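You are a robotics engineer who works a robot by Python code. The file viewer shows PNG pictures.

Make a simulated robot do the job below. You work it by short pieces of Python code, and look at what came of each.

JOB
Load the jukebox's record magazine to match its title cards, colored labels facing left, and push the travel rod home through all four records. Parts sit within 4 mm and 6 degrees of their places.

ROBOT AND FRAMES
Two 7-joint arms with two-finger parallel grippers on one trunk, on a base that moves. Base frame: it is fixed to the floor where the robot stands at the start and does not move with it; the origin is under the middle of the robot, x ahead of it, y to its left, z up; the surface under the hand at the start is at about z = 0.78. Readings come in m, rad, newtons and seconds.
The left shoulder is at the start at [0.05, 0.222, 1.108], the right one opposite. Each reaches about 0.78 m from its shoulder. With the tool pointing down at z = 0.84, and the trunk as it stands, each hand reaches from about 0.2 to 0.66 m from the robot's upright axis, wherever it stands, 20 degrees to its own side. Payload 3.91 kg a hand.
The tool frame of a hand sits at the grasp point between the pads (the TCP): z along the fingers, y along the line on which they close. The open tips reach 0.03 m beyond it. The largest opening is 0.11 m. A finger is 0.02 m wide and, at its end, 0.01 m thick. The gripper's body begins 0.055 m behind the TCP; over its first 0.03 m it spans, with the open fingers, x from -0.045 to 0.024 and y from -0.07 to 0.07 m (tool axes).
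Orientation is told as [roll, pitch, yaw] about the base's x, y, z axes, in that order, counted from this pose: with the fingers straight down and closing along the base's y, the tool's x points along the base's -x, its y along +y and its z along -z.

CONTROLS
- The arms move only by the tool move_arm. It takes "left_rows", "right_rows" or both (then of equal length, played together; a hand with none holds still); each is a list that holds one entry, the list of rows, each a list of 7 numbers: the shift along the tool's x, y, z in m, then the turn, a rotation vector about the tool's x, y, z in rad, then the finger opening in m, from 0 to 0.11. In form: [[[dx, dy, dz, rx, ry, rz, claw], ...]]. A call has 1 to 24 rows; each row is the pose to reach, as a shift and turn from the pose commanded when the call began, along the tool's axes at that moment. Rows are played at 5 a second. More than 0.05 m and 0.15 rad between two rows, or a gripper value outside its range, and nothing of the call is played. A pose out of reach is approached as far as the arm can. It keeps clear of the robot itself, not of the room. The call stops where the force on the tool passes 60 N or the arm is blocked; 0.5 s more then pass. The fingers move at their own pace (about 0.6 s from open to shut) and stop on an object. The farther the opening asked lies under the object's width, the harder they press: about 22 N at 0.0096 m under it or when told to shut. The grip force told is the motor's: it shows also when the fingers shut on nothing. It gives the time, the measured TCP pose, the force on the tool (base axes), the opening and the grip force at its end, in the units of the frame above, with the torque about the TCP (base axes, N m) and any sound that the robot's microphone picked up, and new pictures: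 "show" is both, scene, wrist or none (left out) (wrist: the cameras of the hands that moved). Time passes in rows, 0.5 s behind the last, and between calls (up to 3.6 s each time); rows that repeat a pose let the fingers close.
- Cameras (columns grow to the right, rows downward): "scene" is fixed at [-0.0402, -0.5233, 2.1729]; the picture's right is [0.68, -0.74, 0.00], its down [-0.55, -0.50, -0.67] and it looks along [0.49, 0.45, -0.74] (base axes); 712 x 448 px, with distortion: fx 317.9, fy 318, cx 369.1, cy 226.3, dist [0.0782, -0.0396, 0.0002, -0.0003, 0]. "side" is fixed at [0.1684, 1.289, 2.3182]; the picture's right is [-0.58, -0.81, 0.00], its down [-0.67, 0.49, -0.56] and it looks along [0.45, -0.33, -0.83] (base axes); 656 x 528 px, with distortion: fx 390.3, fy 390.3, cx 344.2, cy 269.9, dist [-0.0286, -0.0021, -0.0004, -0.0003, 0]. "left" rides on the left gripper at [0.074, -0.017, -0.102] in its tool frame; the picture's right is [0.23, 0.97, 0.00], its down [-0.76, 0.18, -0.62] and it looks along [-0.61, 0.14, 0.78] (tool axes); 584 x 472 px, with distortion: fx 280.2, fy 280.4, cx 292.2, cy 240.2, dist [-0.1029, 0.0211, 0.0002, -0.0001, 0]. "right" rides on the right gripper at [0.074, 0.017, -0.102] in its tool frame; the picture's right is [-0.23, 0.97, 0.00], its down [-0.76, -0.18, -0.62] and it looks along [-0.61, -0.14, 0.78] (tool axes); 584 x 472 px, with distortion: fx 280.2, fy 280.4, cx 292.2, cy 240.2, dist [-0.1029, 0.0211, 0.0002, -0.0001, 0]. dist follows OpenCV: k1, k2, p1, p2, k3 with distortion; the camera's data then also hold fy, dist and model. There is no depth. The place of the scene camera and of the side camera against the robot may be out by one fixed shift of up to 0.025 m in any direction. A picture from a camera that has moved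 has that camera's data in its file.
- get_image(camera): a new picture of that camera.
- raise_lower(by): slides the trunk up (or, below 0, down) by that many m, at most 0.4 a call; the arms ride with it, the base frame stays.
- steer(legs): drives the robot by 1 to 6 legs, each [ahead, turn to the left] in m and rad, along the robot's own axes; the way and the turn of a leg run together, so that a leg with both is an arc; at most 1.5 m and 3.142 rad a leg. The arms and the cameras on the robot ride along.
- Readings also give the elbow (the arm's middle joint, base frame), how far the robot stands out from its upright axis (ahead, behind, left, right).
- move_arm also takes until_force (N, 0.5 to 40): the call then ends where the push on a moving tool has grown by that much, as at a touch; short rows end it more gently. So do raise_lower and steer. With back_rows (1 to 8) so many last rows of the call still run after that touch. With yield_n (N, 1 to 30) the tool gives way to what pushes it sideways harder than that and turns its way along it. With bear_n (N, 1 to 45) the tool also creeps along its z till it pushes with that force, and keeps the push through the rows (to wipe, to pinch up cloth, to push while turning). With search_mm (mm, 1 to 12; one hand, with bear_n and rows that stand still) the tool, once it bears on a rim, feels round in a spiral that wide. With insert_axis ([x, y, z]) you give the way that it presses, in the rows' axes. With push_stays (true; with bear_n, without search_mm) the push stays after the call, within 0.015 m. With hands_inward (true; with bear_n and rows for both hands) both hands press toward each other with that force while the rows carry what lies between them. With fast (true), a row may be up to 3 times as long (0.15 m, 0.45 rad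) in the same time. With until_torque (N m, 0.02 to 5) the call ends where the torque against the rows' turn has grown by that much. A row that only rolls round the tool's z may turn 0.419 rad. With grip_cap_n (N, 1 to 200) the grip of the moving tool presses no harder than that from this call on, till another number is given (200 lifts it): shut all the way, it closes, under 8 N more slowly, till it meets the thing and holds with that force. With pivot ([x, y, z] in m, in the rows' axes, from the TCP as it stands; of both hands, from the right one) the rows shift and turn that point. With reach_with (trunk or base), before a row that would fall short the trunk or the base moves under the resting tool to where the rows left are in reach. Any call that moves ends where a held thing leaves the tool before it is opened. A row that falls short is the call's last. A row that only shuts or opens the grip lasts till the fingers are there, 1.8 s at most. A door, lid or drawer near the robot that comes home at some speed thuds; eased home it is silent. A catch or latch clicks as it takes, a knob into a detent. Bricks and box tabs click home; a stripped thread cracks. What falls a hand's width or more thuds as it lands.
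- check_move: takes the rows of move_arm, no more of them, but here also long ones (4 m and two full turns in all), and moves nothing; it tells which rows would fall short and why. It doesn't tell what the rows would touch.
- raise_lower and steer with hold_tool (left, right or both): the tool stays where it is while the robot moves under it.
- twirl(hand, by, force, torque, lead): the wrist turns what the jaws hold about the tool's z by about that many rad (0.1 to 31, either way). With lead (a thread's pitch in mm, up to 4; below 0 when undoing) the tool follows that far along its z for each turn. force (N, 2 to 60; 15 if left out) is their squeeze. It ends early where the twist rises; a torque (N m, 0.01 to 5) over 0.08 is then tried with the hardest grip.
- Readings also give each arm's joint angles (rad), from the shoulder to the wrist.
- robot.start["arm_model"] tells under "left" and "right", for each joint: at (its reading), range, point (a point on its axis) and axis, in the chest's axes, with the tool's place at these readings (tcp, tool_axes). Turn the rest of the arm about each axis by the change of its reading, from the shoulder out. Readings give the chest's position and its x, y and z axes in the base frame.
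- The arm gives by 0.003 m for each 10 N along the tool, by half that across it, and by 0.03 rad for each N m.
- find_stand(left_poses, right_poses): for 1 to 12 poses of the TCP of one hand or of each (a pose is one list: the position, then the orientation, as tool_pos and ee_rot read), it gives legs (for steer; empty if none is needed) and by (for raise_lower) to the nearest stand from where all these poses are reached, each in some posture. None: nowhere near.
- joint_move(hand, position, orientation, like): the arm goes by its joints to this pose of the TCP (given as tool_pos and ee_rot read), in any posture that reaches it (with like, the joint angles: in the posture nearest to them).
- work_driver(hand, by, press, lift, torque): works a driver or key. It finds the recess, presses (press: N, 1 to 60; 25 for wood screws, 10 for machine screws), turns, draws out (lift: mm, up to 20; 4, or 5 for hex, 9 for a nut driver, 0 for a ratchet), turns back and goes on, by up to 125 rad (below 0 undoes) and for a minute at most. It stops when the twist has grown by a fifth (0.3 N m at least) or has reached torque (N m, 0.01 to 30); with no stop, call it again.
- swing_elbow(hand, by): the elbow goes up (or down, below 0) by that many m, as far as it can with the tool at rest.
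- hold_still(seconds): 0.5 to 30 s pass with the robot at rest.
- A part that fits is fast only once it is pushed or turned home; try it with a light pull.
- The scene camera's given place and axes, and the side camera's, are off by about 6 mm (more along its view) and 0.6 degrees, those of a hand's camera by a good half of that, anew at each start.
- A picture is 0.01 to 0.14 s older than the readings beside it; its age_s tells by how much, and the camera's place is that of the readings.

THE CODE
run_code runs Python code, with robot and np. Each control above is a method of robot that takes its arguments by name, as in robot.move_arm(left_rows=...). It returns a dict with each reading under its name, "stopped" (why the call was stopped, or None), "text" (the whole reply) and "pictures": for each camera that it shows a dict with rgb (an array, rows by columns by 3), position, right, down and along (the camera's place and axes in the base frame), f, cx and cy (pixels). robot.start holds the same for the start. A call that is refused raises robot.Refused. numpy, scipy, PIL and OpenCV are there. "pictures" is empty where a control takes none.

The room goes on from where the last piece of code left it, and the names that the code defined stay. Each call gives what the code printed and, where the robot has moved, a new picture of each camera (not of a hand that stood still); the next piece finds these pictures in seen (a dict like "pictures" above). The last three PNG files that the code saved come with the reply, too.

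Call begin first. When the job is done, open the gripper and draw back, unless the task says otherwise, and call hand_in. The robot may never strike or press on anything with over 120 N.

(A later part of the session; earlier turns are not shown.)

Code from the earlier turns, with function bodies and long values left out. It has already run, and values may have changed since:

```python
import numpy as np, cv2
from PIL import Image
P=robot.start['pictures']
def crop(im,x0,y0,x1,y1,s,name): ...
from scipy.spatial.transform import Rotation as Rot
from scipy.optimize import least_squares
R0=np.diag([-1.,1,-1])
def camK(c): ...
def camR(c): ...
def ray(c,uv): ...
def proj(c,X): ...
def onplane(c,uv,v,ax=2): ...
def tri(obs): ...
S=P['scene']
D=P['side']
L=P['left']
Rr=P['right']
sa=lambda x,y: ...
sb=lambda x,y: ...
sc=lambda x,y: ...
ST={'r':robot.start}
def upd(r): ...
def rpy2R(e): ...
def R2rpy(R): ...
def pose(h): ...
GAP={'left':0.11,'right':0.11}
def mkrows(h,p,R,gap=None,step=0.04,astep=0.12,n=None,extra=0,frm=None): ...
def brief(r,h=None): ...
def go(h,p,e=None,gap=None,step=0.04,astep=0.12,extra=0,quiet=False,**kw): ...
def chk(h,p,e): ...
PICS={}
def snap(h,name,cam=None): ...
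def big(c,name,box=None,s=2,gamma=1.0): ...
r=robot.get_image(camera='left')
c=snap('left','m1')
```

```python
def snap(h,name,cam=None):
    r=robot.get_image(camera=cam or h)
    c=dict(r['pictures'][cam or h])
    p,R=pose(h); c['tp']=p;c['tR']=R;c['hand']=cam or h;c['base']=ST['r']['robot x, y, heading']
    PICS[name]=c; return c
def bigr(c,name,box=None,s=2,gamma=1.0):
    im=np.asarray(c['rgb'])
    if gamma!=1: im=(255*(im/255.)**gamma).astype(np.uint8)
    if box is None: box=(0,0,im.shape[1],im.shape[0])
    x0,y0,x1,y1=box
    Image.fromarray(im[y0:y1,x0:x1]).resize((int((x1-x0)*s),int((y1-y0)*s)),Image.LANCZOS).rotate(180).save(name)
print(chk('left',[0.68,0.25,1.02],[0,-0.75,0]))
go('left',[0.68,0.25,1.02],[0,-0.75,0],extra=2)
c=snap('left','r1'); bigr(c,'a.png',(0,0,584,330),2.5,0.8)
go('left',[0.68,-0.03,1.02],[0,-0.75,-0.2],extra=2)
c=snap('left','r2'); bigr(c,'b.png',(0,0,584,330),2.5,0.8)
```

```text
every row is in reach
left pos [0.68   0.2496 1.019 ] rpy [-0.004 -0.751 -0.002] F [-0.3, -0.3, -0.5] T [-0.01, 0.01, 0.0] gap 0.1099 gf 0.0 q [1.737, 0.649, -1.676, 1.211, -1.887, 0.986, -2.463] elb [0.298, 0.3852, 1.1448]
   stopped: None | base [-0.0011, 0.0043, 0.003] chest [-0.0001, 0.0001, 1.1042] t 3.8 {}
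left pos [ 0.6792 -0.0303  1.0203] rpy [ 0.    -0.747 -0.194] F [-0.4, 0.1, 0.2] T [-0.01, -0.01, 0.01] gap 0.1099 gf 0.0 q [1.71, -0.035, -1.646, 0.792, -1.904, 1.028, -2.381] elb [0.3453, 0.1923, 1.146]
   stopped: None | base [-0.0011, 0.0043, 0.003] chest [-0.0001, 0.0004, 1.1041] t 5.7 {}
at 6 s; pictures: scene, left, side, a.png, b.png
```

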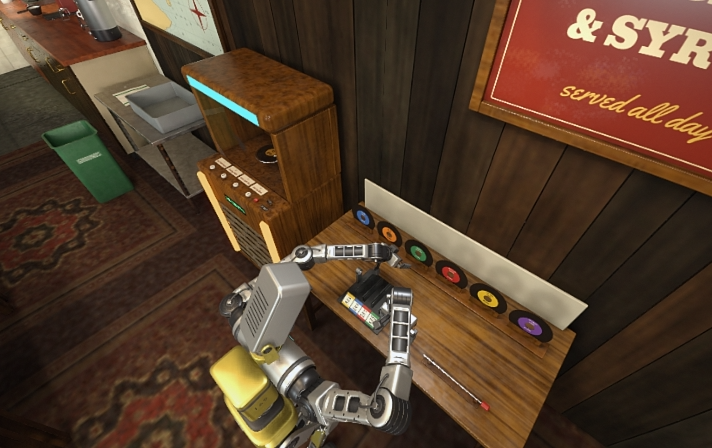

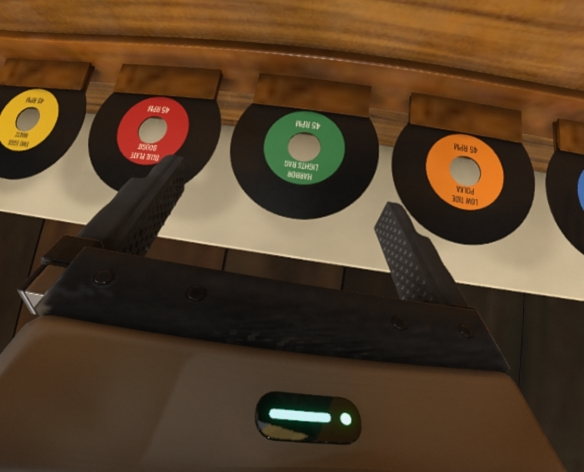

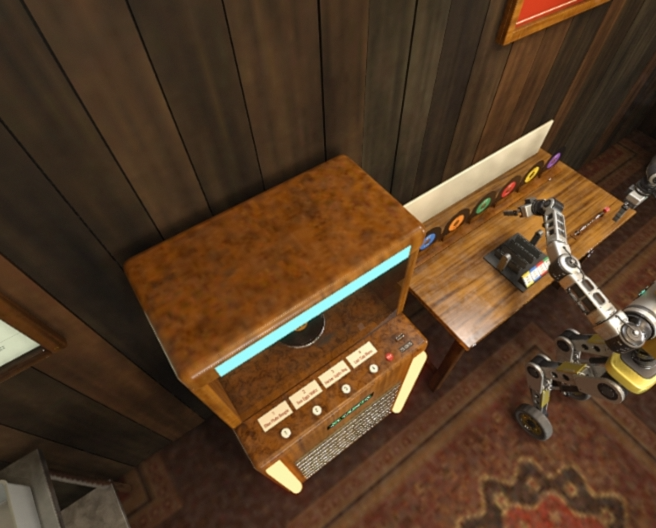

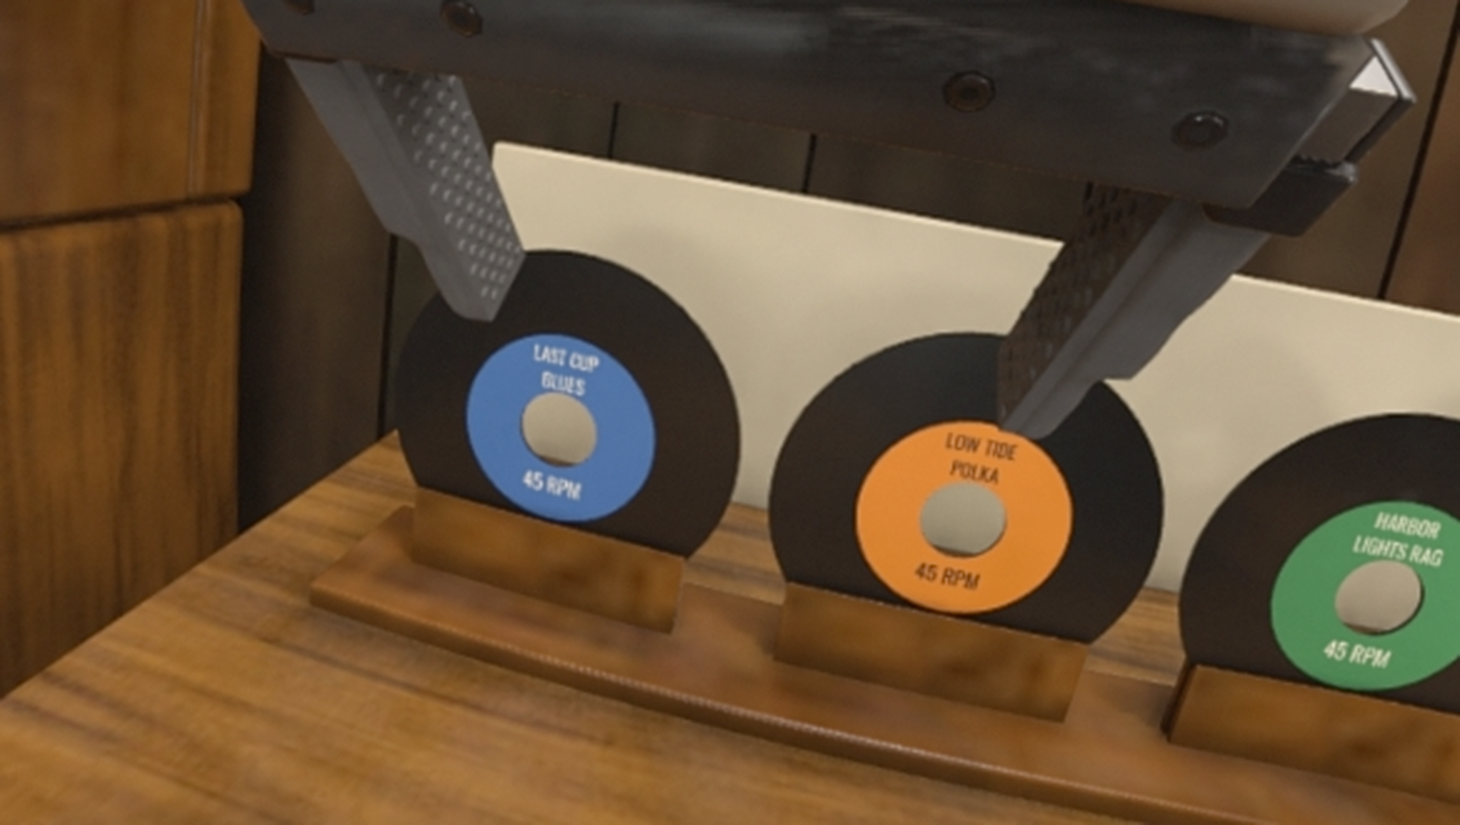

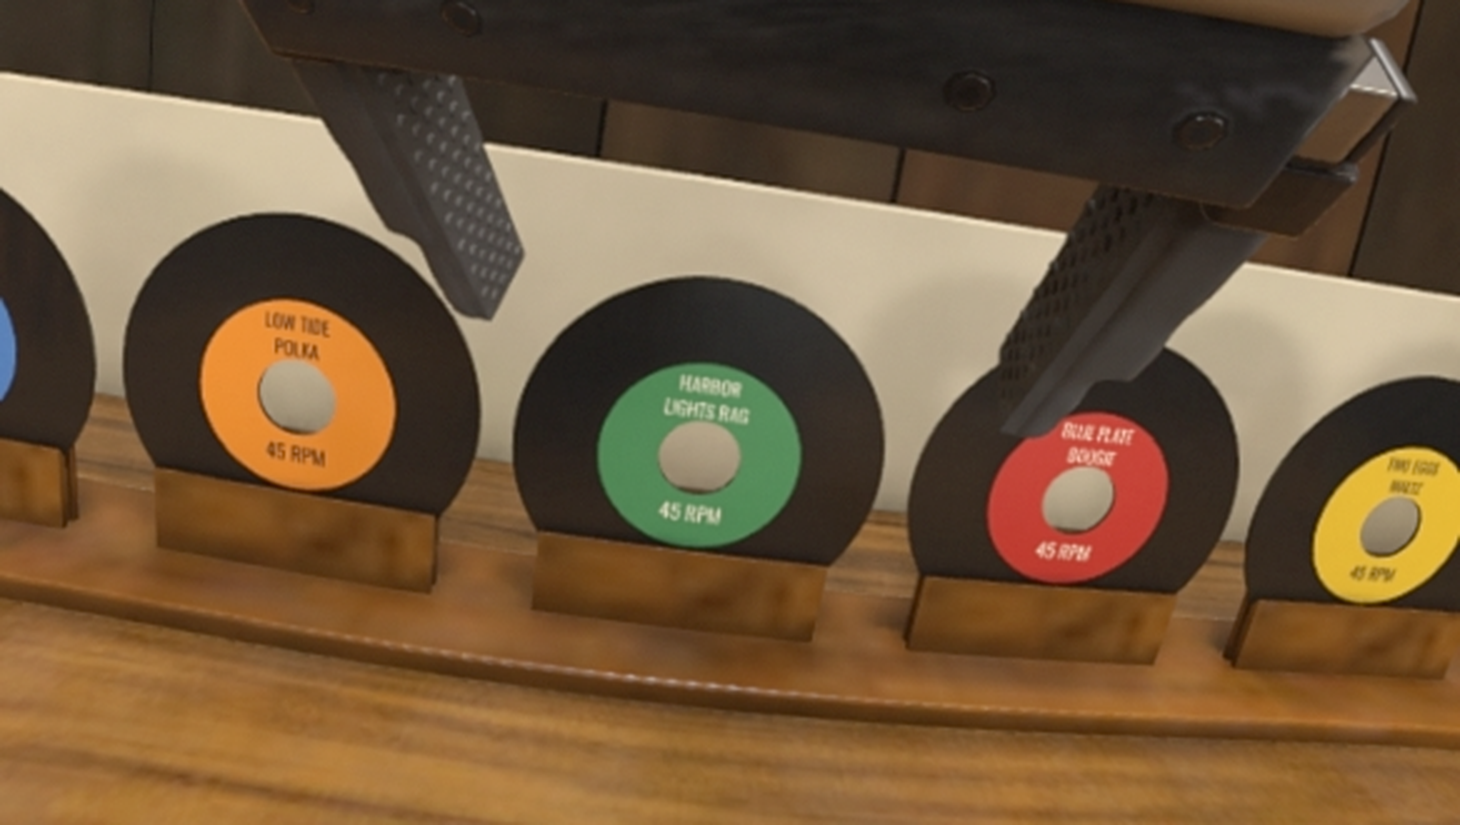

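```python
go('left',[0.40,0.15,1.12],[0,0,0])
AM=robot.start['arm_model']
def fk(h,q,chest,cR=np.eye(3),allpts=False):
    m=AM[h]; R=np.eye(3); t=np.zeros(3); pts=[]
    for i in range(7):
        a=np.array(m['axis'][i]);a=a/np.linalg.norm(a);p=np.array(m['point'][i])
        pts.append(cR@(R@p+t)+chest)
        Ri=Rot.from_rotvec(a*(q[i]-m['at'][i])).as_matrix()
        t=R@(p-Ri@p)+t; R=R@Ri
    P_=cR@(R@np.array(m['tcp'])+t)+chest; RR=cR@R@np.array(m['tool_axes']).T
    return (P_,RR,pts) if allpts else (P_,RR)
def ik(h,p,R,chest,q0,cR=np.eye(3),w=0.002):
    lim=np.array(AM[h]['range']); q0=np.clip(q0,lim[:,0]+0.021,lim[:,1]-0.021)
    def f(q):
        P_,RR=fk(h,q,chest,cR); return np.r_[P_-p,0.3*Rot.from_matrix(RR@R.T).as_rotvec(),w*(q-q0)]
    s=least_squares(f,q0,bounds=(lim[:,0]+0.02,lim[:,1]-0.02),max_nfev=60); return s.x,np.linalg.norm(s.fun[:6])
r=ST['r']
print(fk('left',r['left_joint angles'],np.array(r['chest position']))[0])
def rec_center(name,obs): print(name,*tri(obs))
inv=lambda x,y:(584-x/2.5-0.5,330-y/2.5-0.5)
print(tri([(PICS['r1'],inv(962,520)),(PICS['r2'],inv(297,396))]),tri([(PICS['r1'],inv(1379,597)),(PICS['r2'],inv(699,457))]))
for n,c,uv in [('blue','r1',(559,430)),('red','r2',(1078,499)),('yellow','r2',(1390,526))]: print(n,onplane(PICS[c],inv(*uv),0.853,0))
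qL=np.array(r['left_joint angles']);qR=np.array(r['right_joint angles'])
for bx in [0.24,0.27]:
  ch=np.array([bx,-0.05,1.17])
  for h,q0,ys in [('left',qL,[0.33,-0.05]),('right',qR,[-0.237,-0.425])]:
    for y in ys:
        q,e=ik(h,np.array([0.853,y,0.96]),rpy2R([0,0,np.pi/2]),ch,q0); print(bx,h,y,q.round(2),round(e,4))
    q,e=ik(h,np.array([0.57,0,0.96]),rpy2R([0,0,0]),ch,q0); print(bx,h,'mag',q.round(2),round(e,4))
```

```text
left pos [0.402  0.1497 1.1178] rpy [ 0.003 -0.008 -0.007] F [0.3, -0.1, -0.2] T [0.01, -0.01, 0.02] gap 0.1099 gf 0.0 q [2.061, 0.67, -1.534, 1.735, -1.133, 1.833, -2.019] elb [0.2665, 0.3933, 1.223]
   stopped: None | base [-0.0011, 0.0043, 0.003] chest [0.0009, -0.0011, 1.1092] t 8.0 {}
[0.4023 0.1487 1.1187]
(array([0.8559, 0.15  , 0.8818]), [0.0003, 0.0003]) (array([ 0.8582, -0.0416,  0.8813]), [0.0, 0.0])
blue [0.853  0.3404 0.8825]
red [ 0.853  -0.2282  0.8848]
yellow [ 0.853  -0.4129  0.8852]
0.24 left 0.33 [ 1.57  0.43 -1.78  0.32 -1.37  1.5  -1.69] 0.0002
0.24 left -0.05 [ 1.55 -0.31 -1.78  0.14 -1.37  1.5  -1.13] 0.0156
0.24 left mag [ 1.67  0.46 -1.74  2.09 -1.56  1.42 -1.52] 0.0
0.24 right -0.237 [-1.13  2.55  0.69  1.87 -2.    0.71 -2.98] 0.1983
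0.24 right -0.425 [-1.13  2.55 -0.04  1.   -2.84 -0.89 -2.33] 0.157
0.24 right mag [-1.13  2.55  1.17  2.24 -1.39  1.03 -1.6 ] 0.1339
0.27 left 0.33 [ 1.63  0.67 -1.81  0.79 -1.39  1.46 -1.46] 0.0
0.27 left -0.05 [ 1.59 -0.16 -1.8   0.5  -1.35  1.48 -0.93] 0.0001
0.27 left mag [ 1.66  0.45 -1.73  2.19 -1.57  1.43 -1.41] 0.0
0.27 right -0.237 [-1.11  2.55  0.7   1.93 -1.96  0.75 -2.98] 0.1828
0.27 right -0.425 [-1.07  2.55 -0.09  1.12 -2.84 -0.83 -2.35] 0.1475
0.27 right mag [-1.13  2.55  1.18  2.31 -1.4   1.03 -1.53] 0.1322
at 8 s; pictures: scene, left, side
```

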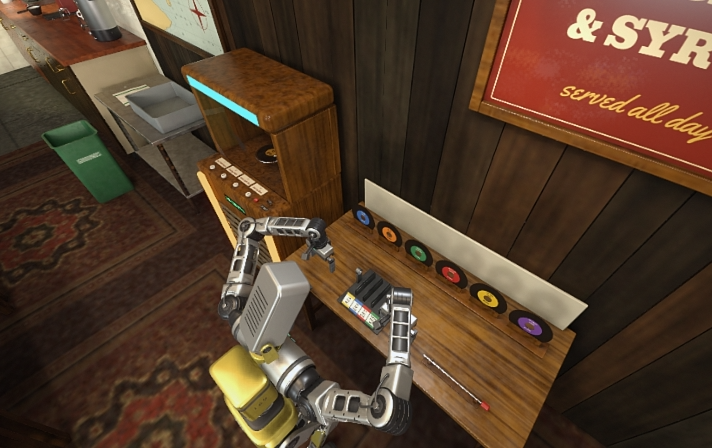

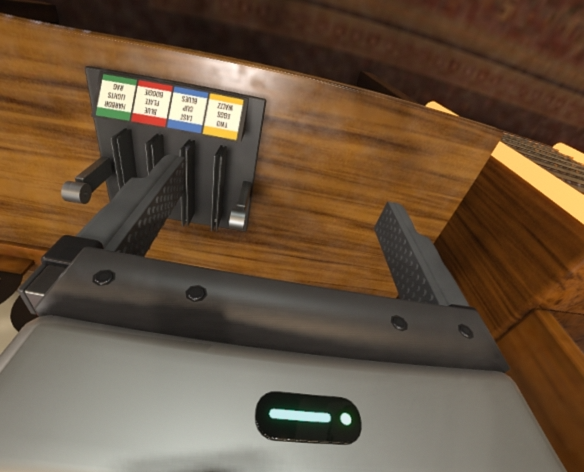

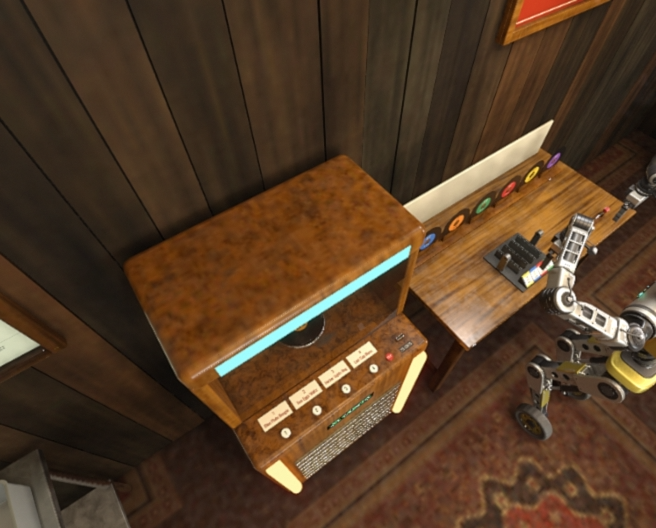

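```python
seed=np.array([1.67,0.46,-1.74,1.5,-1.56,1.42,-1.52])
print(fk('right',seed,np.zeros(3)),fk('left',seed,np.zeros(3)))
for bx in [0.27]:
  ch=np.array([bx,-0.05,1.17])
  for h,ys in [('left',[0.34,-0.042]),('right',[-0.042,-0.23,-0.418])]:
    for y in ys:
      for yaw in [np.pi/2,-np.pi/2]:
        best=min([ik(h,np.array([0.857,y,0.96]),rpy2R([0,0,yaw]),ch,np.r_[seed[:6],s7]) for s7 in [-2,0,2]],key=lambda t:t[1]); print(bx,h,y,round(yaw,2),best[0].round(2),round(best[1],4))
    for yaw in [0,np.pi]:
      for y in [0.06,-0.09]:
        best=min([ik(h,np.array([0.57,y,0.96]),rpy2R([0,0,yaw]),ch,np.r_[seed[:6],s7]) for s7 in [-2,0,2]],key=lambda t:t[1]); print(bx,h,'mag',y,round(yaw,2),best[0].round(2),round(best[1],4))
```

```text
(array([ 0.507 , -0.1051, -0.1972]), array([[-0.8309,  0.549 ,  0.0908],
       [ 0.55  ,  0.835 , -0.016 ],
       [-0.0846,  0.0367, -0.9957]])) (array([ 0.507 ,  0.1051, -0.1972]), array([[-0.8308, -0.549 ,  0.0911],
       [-0.55  ,  0.835 ,  0.0161],
       [-0.0849, -0.0367, -0.9957]]))
0.27 left 0.34 1.57 [ 1.59  0.65 -1.73  0.71 -1.45  1.49 -1.51] 0.0
0.27 left 0.34 -1.57 [ 1.6   0.65 -1.76  0.71 -1.43  1.48  1.63] 0.0
0.27 left -0.042 1.57 [ 1.57 -0.14 -1.7   0.48 -1.46  1.51 -0.95] 0.0001
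0.27 left -0.042 -1.57 [ 1.57 -0.15 -1.72  0.48 -1.44  1.5   2.19] 0.0
0.27 left mag 0.06 0 [ 1.68  0.69 -1.77  2.3  -1.59  1.42 -1.53] 0.0
0.27 left mag -0.09 0 [ 1.66  0.13 -1.71  1.95 -1.54  1.42 -1.34] 0.0
0.27 left mag 0.06 3.14 [ 1.69  0.68 -1.77  2.3  -1.59  1.42  1.61] 0.0
0.27 left mag -0.09 3.14 [ 1.65  0.13 -1.7   1.95 -1.54  1.43  1.81] 0.0
0.27 right -0.042 1.57 [ 1.56 -0.25 -1.7   0.32 -1.46  1.52  2.14] 0.0001
0.27 right -0.042 -1.57 [ 1.55 -0.25 -1.69  0.33 -1.47  1.52 -1.  ] 0.0002
0.27 right -0.23 1.57 [ 1.6   0.38 -1.72  0.95 -1.47  1.47  2.13] 0.0
0.27 right -0.23 -1.57 [ 1.61  0.38 -1.74  0.95 -1.45  1.47 -1.01] 0.0
0.27 right -0.418 1.57 [ 1.61  0.64 -1.77  0.78 -1.43  1.47  1.7 ] 0.0
0.27 right -0.418 -1.57 [ 1.6   0.64 -1.73  0.78 -1.45  1.48 -1.44] 0.0
0.27 right mag 0.06 0 [ 1.64 -0.1  -1.7   1.7  -1.51  1.43 -1.35] 0.0
0.27 right mag -0.09 0 [ 1.67  0.41 -1.74  2.17 -1.57  1.42 -1.4 ] 0.0
0.27 right mag 0.06 3.14 [ 1.63 -0.1  -1.69  1.7  -1.53  1.44  1.79] 0.0
0.27 right mag -0.09 3.14 [ 1.67  0.41 -1.74  2.17 -1.57  1.42  1.74] 0.0
at 8 s; pictures: none, as the robot has not moved
```

```python
ch=np.array(ST['r']['chest position'])
q,e=ik('right',np.array([0.40,-0.25,1.10]),rpy2R([0,0,0]),ch,np.array([2.06,0.67,-1.53,1.735,-1.13,1.83,-2.0]));print(q,e)
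r=upd(robot.joint_move(hand='right',position=[0.40,-0.25,1.10],orientation=[0,0,0],like=list(map(float,q)))); brief(r)
print('jukebox', tri([(S,(289,222)),(D,(423,356))]))
print(chk('left',[0.25,0.45,0.95],[0,0,-1.2]))
q,e=ik('left',np.array([0.22,0.45,0.95]),rpy2R([0,0,-1.57]),ch,np.array(r['left_joint angles']));print(q,e)
```

```text
[ 2.0352  0.9519 -1.5532  1.8069 -1.2037  1.8851 -2.2254] 6.951577867842278e-06
left pos [0.4018 0.1497 1.1178] rpy [ 0.004 -0.003 -0.005] F [-0.1, 1.2, -0.2] T [-0.01, -0.03, 0.0] gap 0.1099 gf 0.0 q [2.075, 0.668, -1.552, 1.73, -1.122, 1.827, -2.025] elb [0.263, 0.3921, 1.2297]
right pos [ 0.399  -0.2503  1.0996] rpy [ 0.001 -0.002  0.001] F [0.3, -0.7, 0.6] T [-0.03, -0.03, -0.03] gap 0.11 gf 0.0 q [2.084, 0.951, -1.613, 1.801, -1.187, 1.862, -2.241] elb [0.2164, -0.456, 1.2027]
   stopped: None | base [-0.0011, 0.0043, 0.003] chest [-0.0006, 0.0005, 1.1082] t 13.0 {}
jukebox (array([0.5132, 0.6674, 0.8088]), [0.0518, 0.0518])
left hand would fall short: row 5, 6, 7, 8 (row 5: joint 7 at its end (1 is at the shoulder); short by 0.016 m and 0.052 rad; another posture of the arm reaches the last pose; with reach_with the robot looks for a place from which the rows are in reach)
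[ 1.5295  1.2035 -1.3016  2.4933 -1.3198  1.9871 -2.982 ] 0.23653576880556867
at 13 s; pictures: scene, right, side
```

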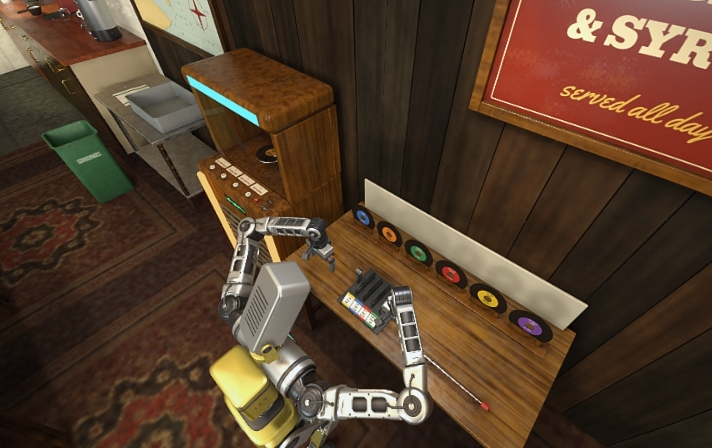

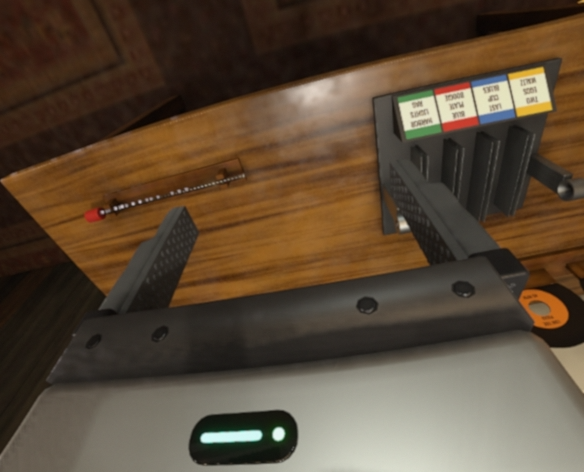

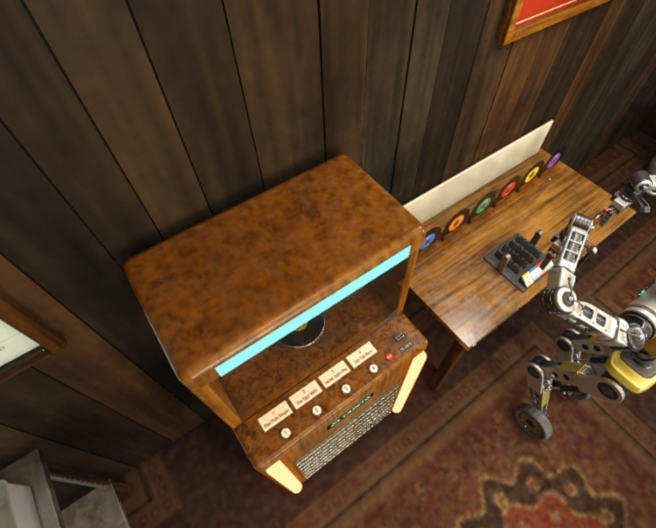

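```python
snap('right','R0')
go('right',[0.38,-0.25,1.02],[0,0,-1.6],quiet=True)
go('right',[0.33,-0.15,0.95],[0,0,-3.14],extra=2)
c=snap('right','body1'); big(c,'a.png',(0,0,584,330),2,0.6)
go('right',[0.25,-0.45,0.92],[0,0,-4.4],extra=2)
c=snap('right','body2'); big(c,'b.png',(0,0,584,330),2,0.6)
```

```text
right pos [ 0.3308 -0.1497  0.9503] rpy [-0.005  0.006  3.141] F [-0.1, -0.2, 1.0] T [0.02, 0.02, -0.01] gap 0.11 gf 0.1 q [2.049, 0.796, -1.967, 2.246, -1.339, 1.332, 1.358] elb [0.252, -0.4229, 1.2029]
   stopped: None | base [-0.0011, 0.0043, 0.003] chest [-0.0006, 0.0006, 1.1078] t 19.2 {}
right pos [ 0.2477 -0.452   0.9229] rpy [ 0.004 -0.003  1.89 ] F [0.1, 0.0, -0.2] T [-0.02, -0.02, -0.05] gap 0.11 gf 0.0 q [2.053, 1.948, -1.906, 2.19, -1.642, 1.768, 1.517] elb [-0.0305, -0.5048, 1.0575]
   stopped: None | base [-0.0011, 0.0043, 0.003] chest [-0.0007, 0.0004, 1.1071] t 22.1 {}
at 22 s; pictures: scene, right, side, a.png, b.png
```

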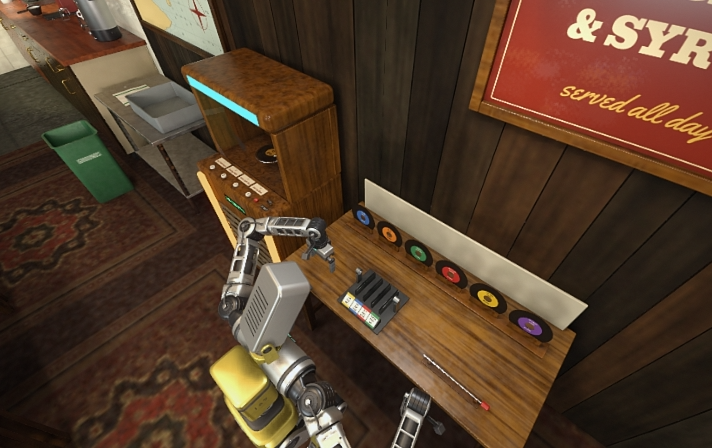

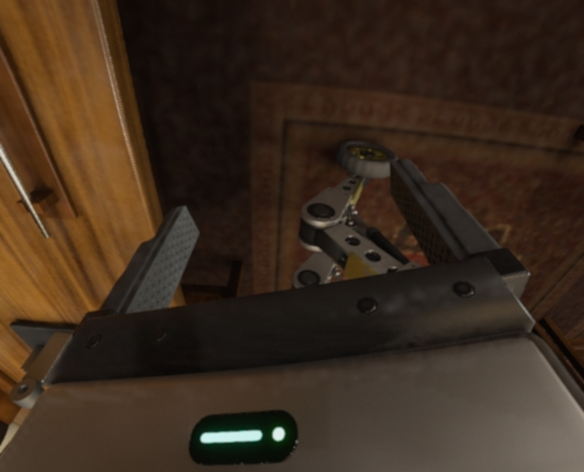

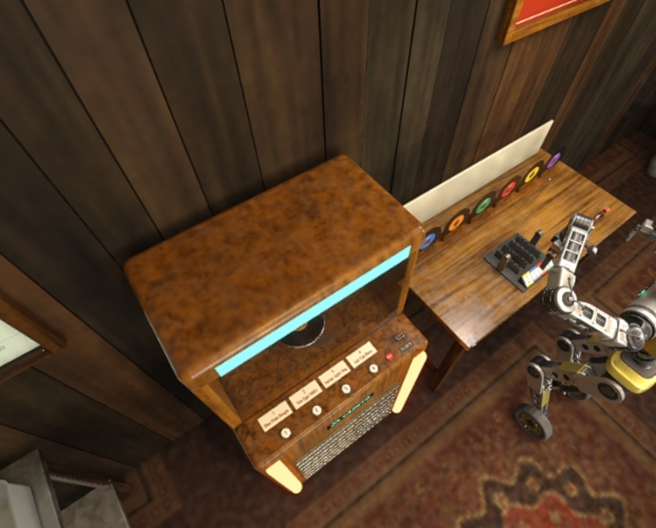

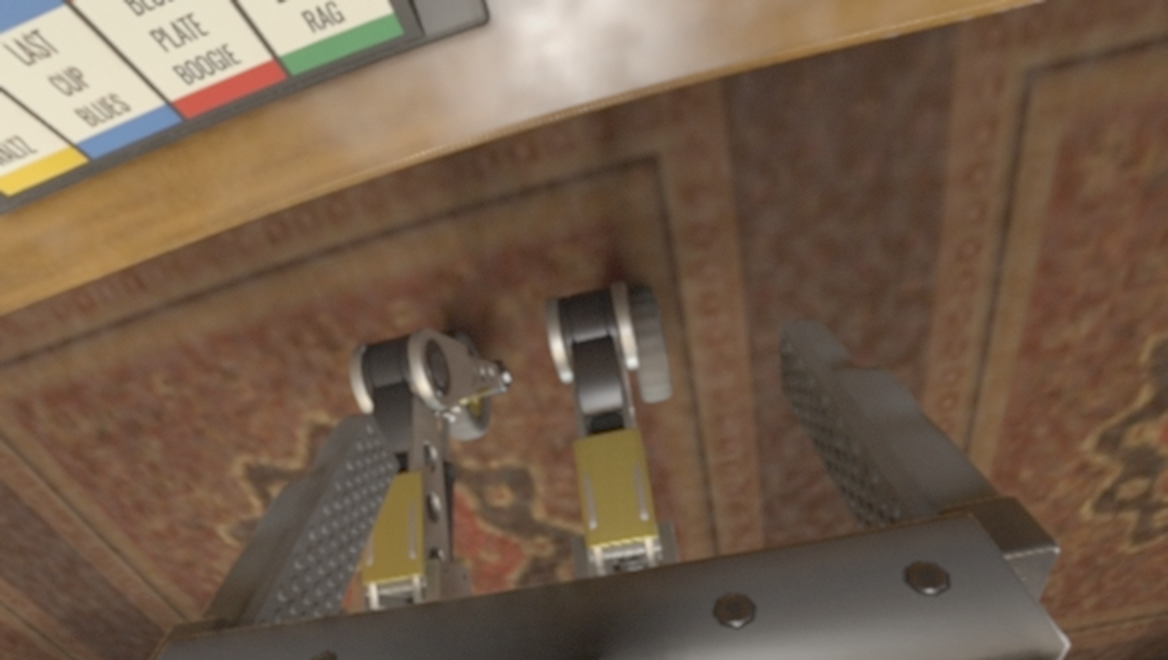

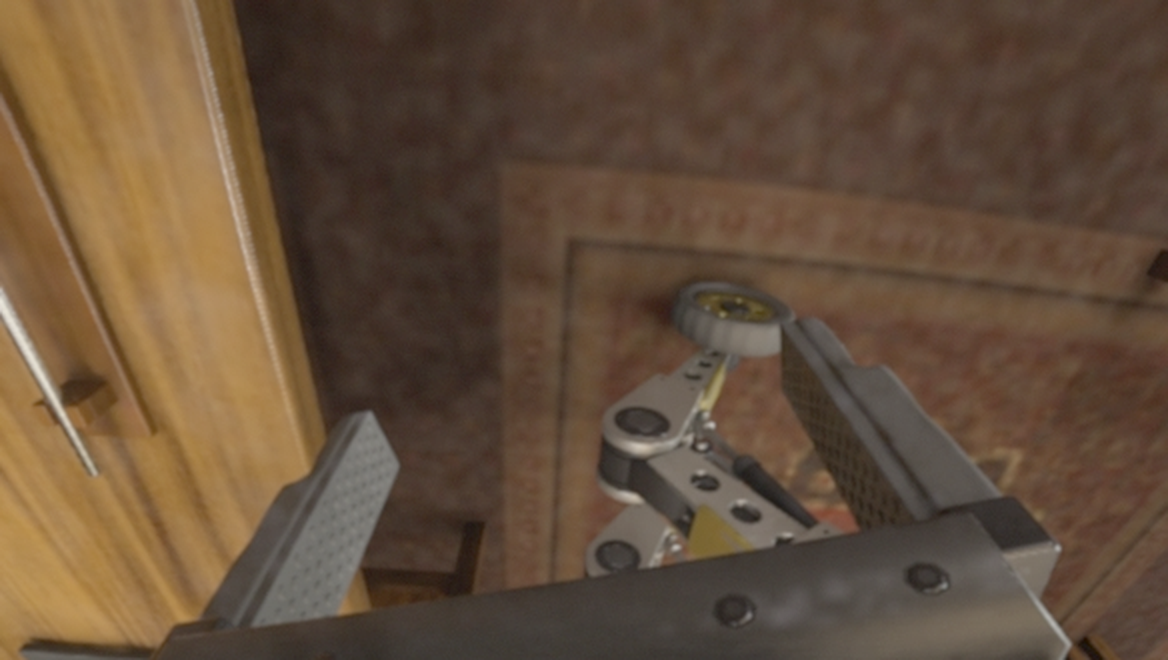

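```python
print(chk('right',[0.2,-0.42,0.78],[0,-0.7,1.7]))
print(chk('right',[0.2,-0.45,0.85],[0,-0.55,1.8]))
```

```text
every row is in reach
every row is in reach
at 22 s; pictures: scene, side
```

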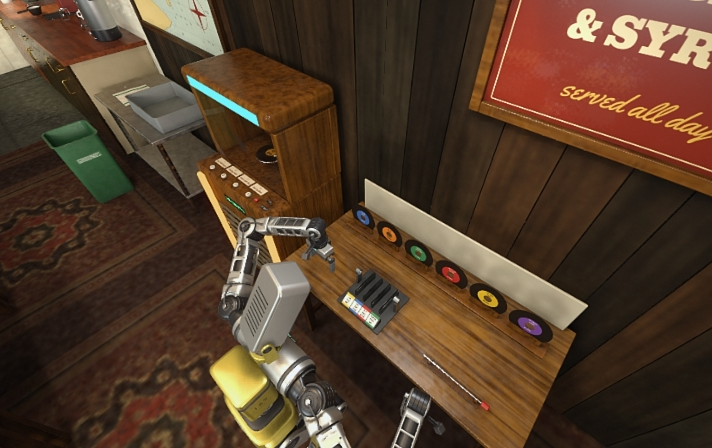

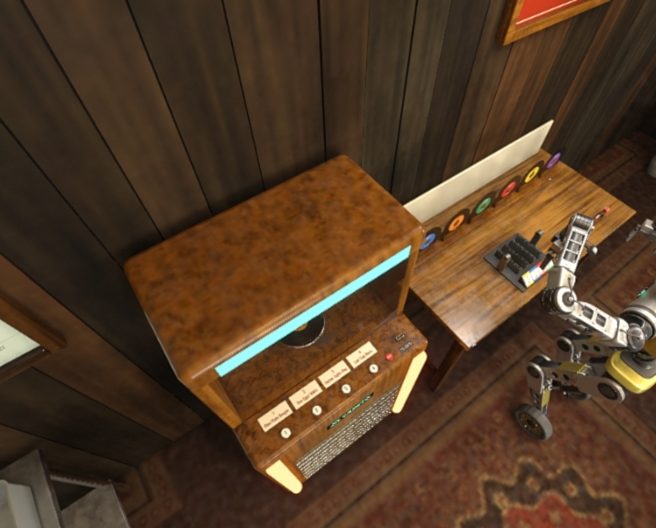

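```python
go('right',[0.2,-0.43,0.78],[0,-0.95,1.7],extra=2)
c=snap('right','body3'); bigr(c,'a.png',(0,0,584,330),2.5,0.6)
```

```text
right pos [ 0.2023 -0.4289  0.7769] rpy [-0.004 -0.946  1.698] F [-0.1, 0.4, 0.7] T [-0.03, -0.03, -0.03] gap 0.11 gf 0.0 q [1.819, 1.74, -2.548, 1.508, -0.674, 1.374, 0.794] elb [0.015, -0.5163, 1.0827]
   stopped: None | base [-0.0011, 0.0043, 0.003] chest [-0.0005, -0.0004, 1.108] t 24.5 {}
at 25 s; pictures: scene, right, side, a.png
```

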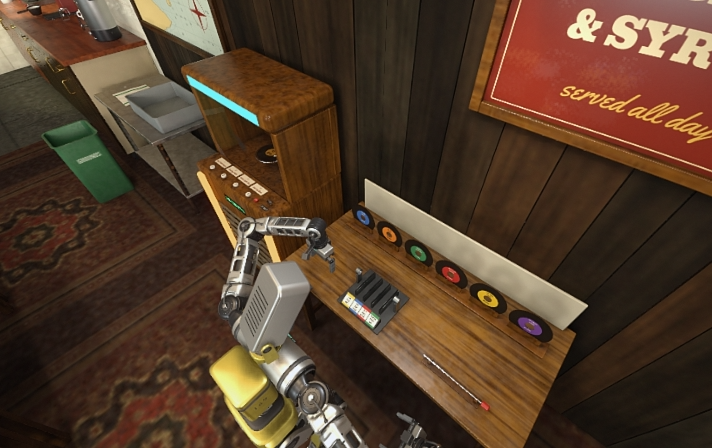

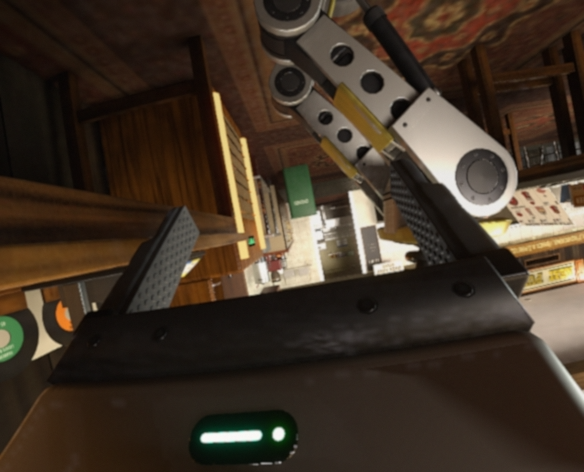

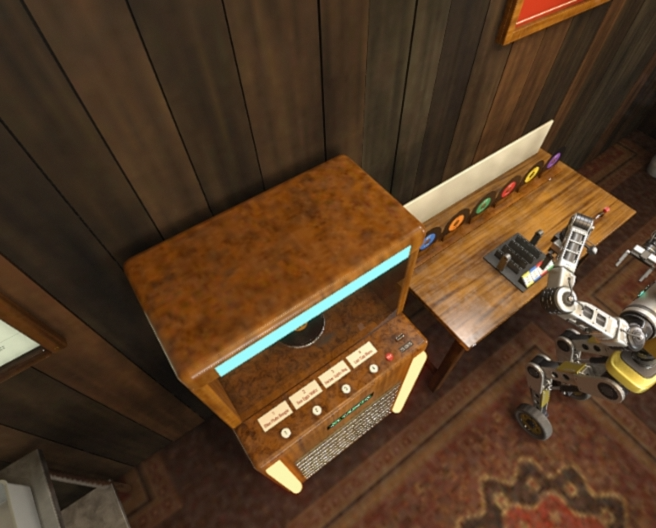

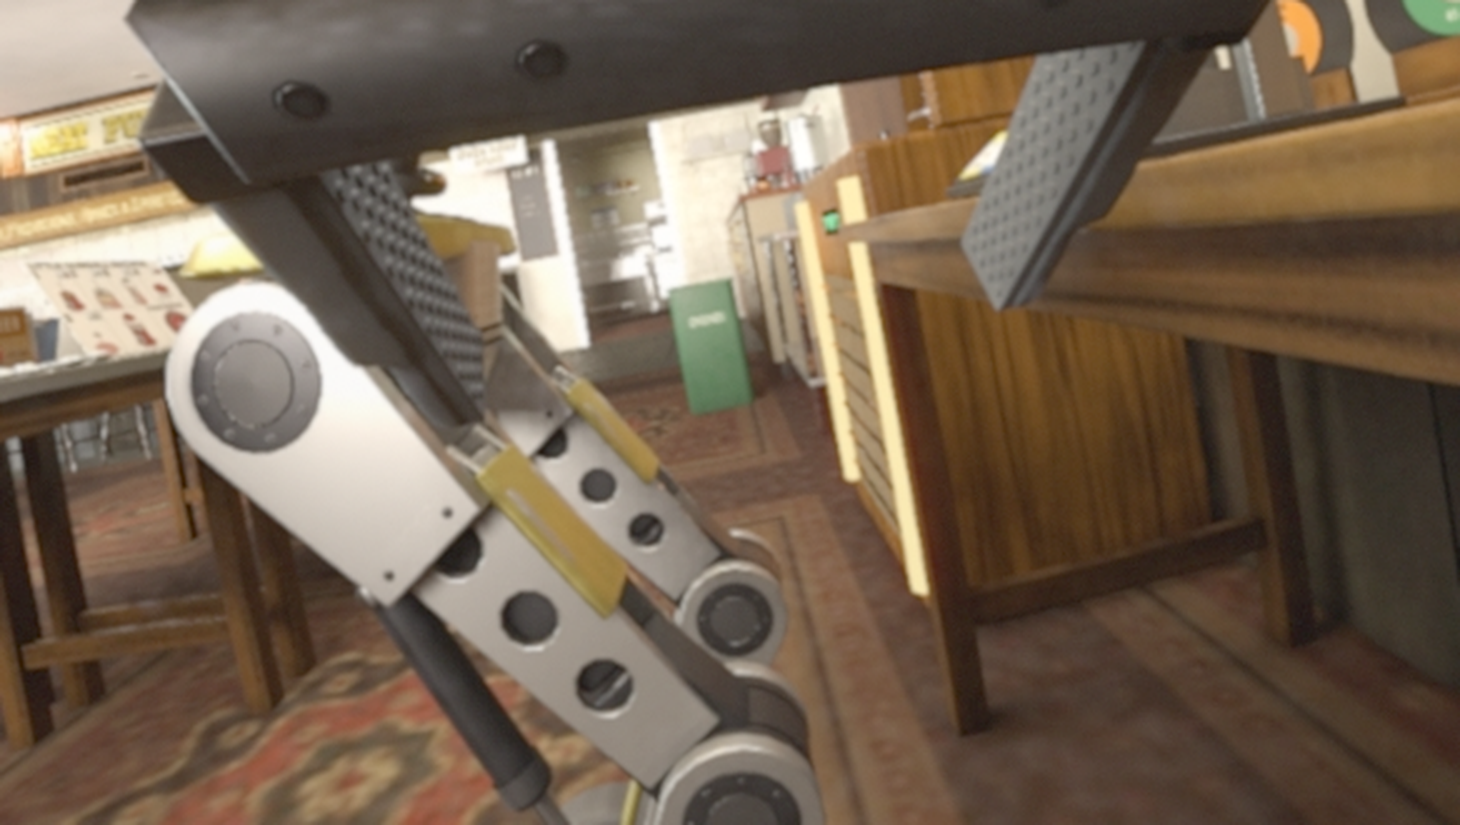

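```python
c=PICS['body3']
print('knee',tri([(PICS['body2'],(320.5,211)),(c,inv(742,815))]))
for n,uv,y in [('hip',(255,382),-0.16),('thigh top1',(505,445),-0.13),('thigh top2',(625,575),-0.13),('knee top',(790,680),-0.12),('pelvis front',(515,240),0.06),('pelvis front',(515,240),-0.05),('pelvis front',(515,240),0.1),('far thigh',(575,380),0.09)]:
    print(n,onplane(c,inv(*uv),y,1))
print('apron bottom',onplane(c,inv(1400,375),0.42,0),onplane(c,inv(1100,315),0.42,0),onplane(c,inv(880,285),0.42,0),'edge',onplane(c,inv(1400,180),0.78),onplane(c,inv(840,232),0.78))
```

```text
knee (array([ 0.1528, -0.1708,  0.4569]), [0.0, 0.0])
hip [-0.0831 -0.16    0.7513]
thigh top1 [ 0.0485 -0.13    0.6848]
thigh top2 [ 0.106  -0.13    0.5926]
knee top [ 0.1935 -0.12    0.5007]
pelvis front [0.0229 0.06   0.8201]
pelvis front [ 0.0545 -0.05    0.8126]
pelvis front [0.0114 0.1    0.8228]
far thigh [0.0463 0.09   0.6849]
apron bottom [ 0.42   -0.3401  0.693 ] [ 0.42   -0.1437  0.6966] [0.42   0.4607 0.6855] edge [ 0.1765 -0.5785  0.78  ] [ 0.1378 -0.9156  0.78  ]
at 25 s; pictures: none, as the robot has not moved
```

```python
go('right',[0.22,-0.43,0.95],[0,0,1.9],quiet=True)
go('right',[0.36,-0.25,1.08],[0,0,3.14],quiet=True)
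go('right',[0.38,-0.25,1.10],[0,0,-1.57])
r=upd(robot.raise_lower(by=0.05)); brief(r); print(r['stands out'])
r=upd(robot.steer(legs=[[0,-0.2],[0.255,0],[0,0.2]])); brief(r); print(r['text'])
```

```text
right pos [ 0.3789 -0.2519  1.1002] rpy [ 0.002  0.004 -1.575] F [-0.3, 0.7, -0.2] T [-0.05, 0.02, 0.01] gap 0.11 gf 0.0 q [2.019, 1.005, -1.513, 1.888, -1.189, 1.895, -0.613] elb [0.209, -0.4608, 1.1873]
   stopped: None | base [-0.0011, 0.0043, 0.003] chest [0.0005, -0.0001, 1.1122] t 32.6 {}
left pos [0.4015 0.1503 1.1676] rpy [ 0.004 -0.003 -0.005] F [-0.5, 0.5, 0.3] T [0.0, -0.02, 0.01] gap 0.1099 gf 0.1 q [2.061, 0.674, -1.552, 1.742, -1.133, 1.819, -2.021] elb [0.2662, 0.3928, 1.2785]
right pos [ 0.3798 -0.2509  1.1496] rpy [ 0.001  0.006 -1.577] F [0.3, -0.4, 0.2] T [-0.02, -0.02, -0.03] gap 0.11 gf 0.1 q [2.023, 1.007, -1.524, 1.894, -1.189, 1.888, -0.609] elb [0.2066, -0.4633, 1.2414]
   stopped: None | base [-0.0011, 0.0043, 0.003] chest [-0.0004, -0.0013, 1.1629] t 33.8 {}
[0.45, 0.293, 0.453, 0.526]
left pos [0.6431 0.0222 1.1677] rpy [ 0.004 -0.003 -0.207] F [0.3, 0.5, -0.7] T [0.02, 0.01, 0.05] gap 0.1099 gf 0.0 q [2.061, 0.674, -1.552, 1.742, -1.131, 1.819, -2.021] elb [0.5591, 0.2868, 1.2796]
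right pos [ 0.5427 -0.3668  1.1488] rpy [ 0.001  0.006 -1.778] F [-0.2, 0.7, -0.3] T [0.0, 0.01, -0.02] gap 0.11 gf 0.2 q [2.023, 1.007, -1.522, 1.894, -1.189, 1.888, -0.609] elb [0.3292, -0.5409, 1.2417]
   stopped: stopped in leg 2: the robot was blocked (the scanner: something stands in the base's way); the commanded pose is now the measured one | base [0.2231, -0.0466, -0.203] chest [0.2203, -0.0442, 1.1624] t 40.7 {}
clock: 40.7
left_tool_pos: [0.6431, 0.0222, 1.1677]
left_ee_rot: [0.004, -0.003, -0.207]
left_ft_force: [0.3, 0.5, -0.7]
left_wrist_torque: [0.02, 0.01, 0.05]
left_finger_gap: 0.1099
left_grip_force: 0.0
left_joint angles: [2.061, 0.674, -1.552, 1.742, -1.131, 1.819, -2.021]
left_elbow: [0.5591, 0.2868, 1.2796]
right_tool_pos: [0.5427, -0.3668, 1.1488]
right_ee_rot: [0.001, 0.006, -1.778]
right_ft_force: [-0.2, 0.7, -0.3]
right_wrist_torque: [0.0, 0.01, -0.02]
right_finger_gap: 0.11
right_grip_force: 0.2
right_joint angles: [2.023, 1.007, -1.522, 1.894, -1.189, 1.888, -0.609]
right_elbow: [0.3292, -0.5409, 1.2417]
trunk travel left (down, up): [-0.405, 0.077]
robot x, y, heading: [0.2231, -0.0466, -0.203]
stands out: [0.45, 0.293, 0.453, 0.526]
chest position: [0.2203, -0.0442, 1.1624]
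chest axes: [[0.9802, -0.1981, 0.0], [0.1981, 0.9802, 0.0], [0.0, 0.0, 1.0]]
stops so far: 1
stopped in leg 2: the robot was blocked (the scanner: something stands in the base's way); the commanded pose is now the measured one
at 41 s; pictures: scene, right, left, side
```

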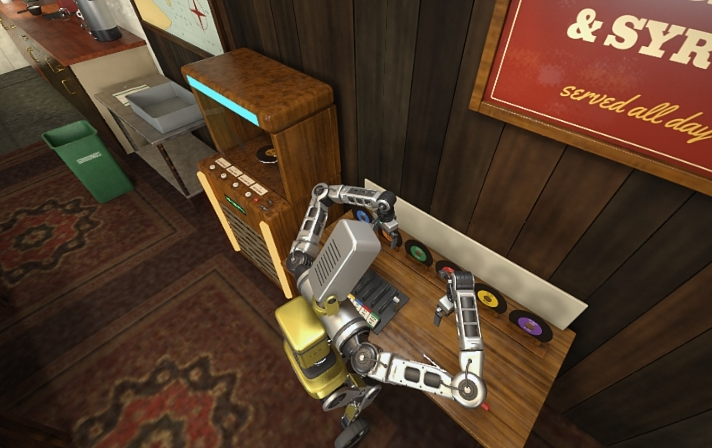

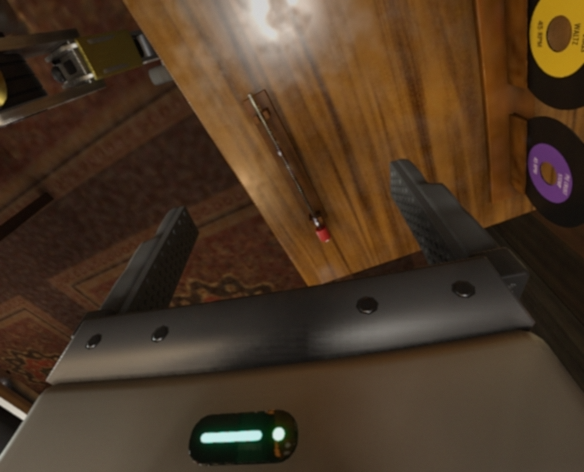

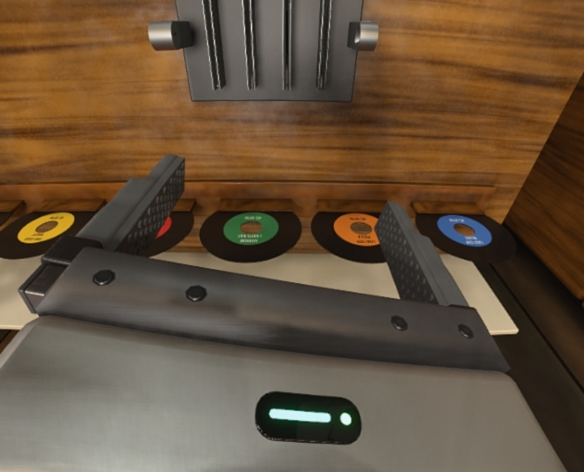

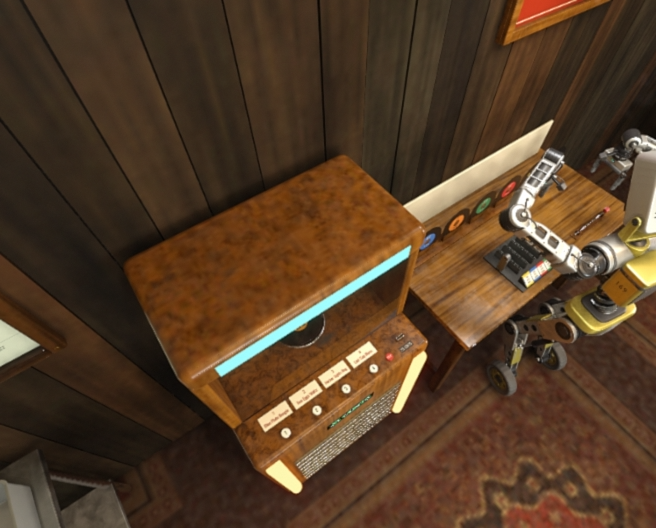

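```python
snap('left','L0'); snap('right','R1')
# tool->camera nominal
def tool2cam(c):
    Rc=camR(c).T; return c['tR'].T@(np.array(c['position'])-c['tp']), c['tR'].T@Rc
for k in ['m1','r1','r2','L0','R0','body1','R1']:
    t,Rt=tool2cam(PICS[k]); print(k,t,Rot.from_matrix(Rt).as_rotvec())
def lookpose(h,target,e,dist,uv=(292,120)):
    t,Rt=tool2cam(PICS['m1' if h=='left' else 'R0']); R=rpy2R(e)
    d=np.array([(uv[0]-292.2)/280,(uv[1]-240.2)/280,1]); d/=np.linalg.norm(d)
    return np.array(target)-R@(t+Rt@d*dist)
tg=[0.50,-0.015,0.80]
for e,dist in [([0,0.35,0],0.3),([0,0,0.8],0.3),([0,0,1.57],0.3),([0,0,2.4],0.3),([0,0,3.14],0.3),([0,0,-0.9],0.3)]:
    p=lookpose('left',tg,e,dist); print(e,p,chk('left',p,e))
```

```text
m1 [ 0.074  -0.0166 -0.1012] [-0.5682 -0.4492  1.2894]
r1 [ 0.0733 -0.0155 -0.101 ] [-0.5679 -0.4509  1.2869]
r2 [ 0.0748 -0.0178 -0.1005] [-0.5701 -0.4478  1.2867]
L0 [ 0.0743 -0.0177 -0.1031] [-0.5681 -0.4497  1.2863]
R0 [ 0.0734  0.0171 -0.1035] [-0.4759 -0.6033  1.7264]
body1 [ 0.0725  0.019  -0.1021] [-0.4795 -0.6026  1.724 ]
R1 [ 0.0737  0.0155 -0.1031] [-0.4806 -0.6018  1.7235]
[0, 0.35, 0] [ 0.5616 -0.0166  0.9779] every row is in reach
[0, 0, 0.8] [ 0.499  -0.0183  0.9882] every row is in reach
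[0, 0, 1.57] [ 0.5016 -0.0181  0.9882] every row is in reach
[0, 0, 2.4] [ 0.5034 -0.0159  0.9882] every row is in reach
[0, 0, 3.14] [ 0.5031 -0.0134  0.9882] left hand would fall short: row 4, 5, 6, 7, 8 (row 4: joint 6, 7 at its end (1 is at the shoulder); short by 0.007 m and 0.087 rad; another posture of the arm reaches the last pose; with reach_with the robot looks for a place from which the rows are in reach)
[0, 0, -0.9] [ 0.4968 -0.0136  0.9882] every row is in reach
at 41 s; pictures: scene, side
```

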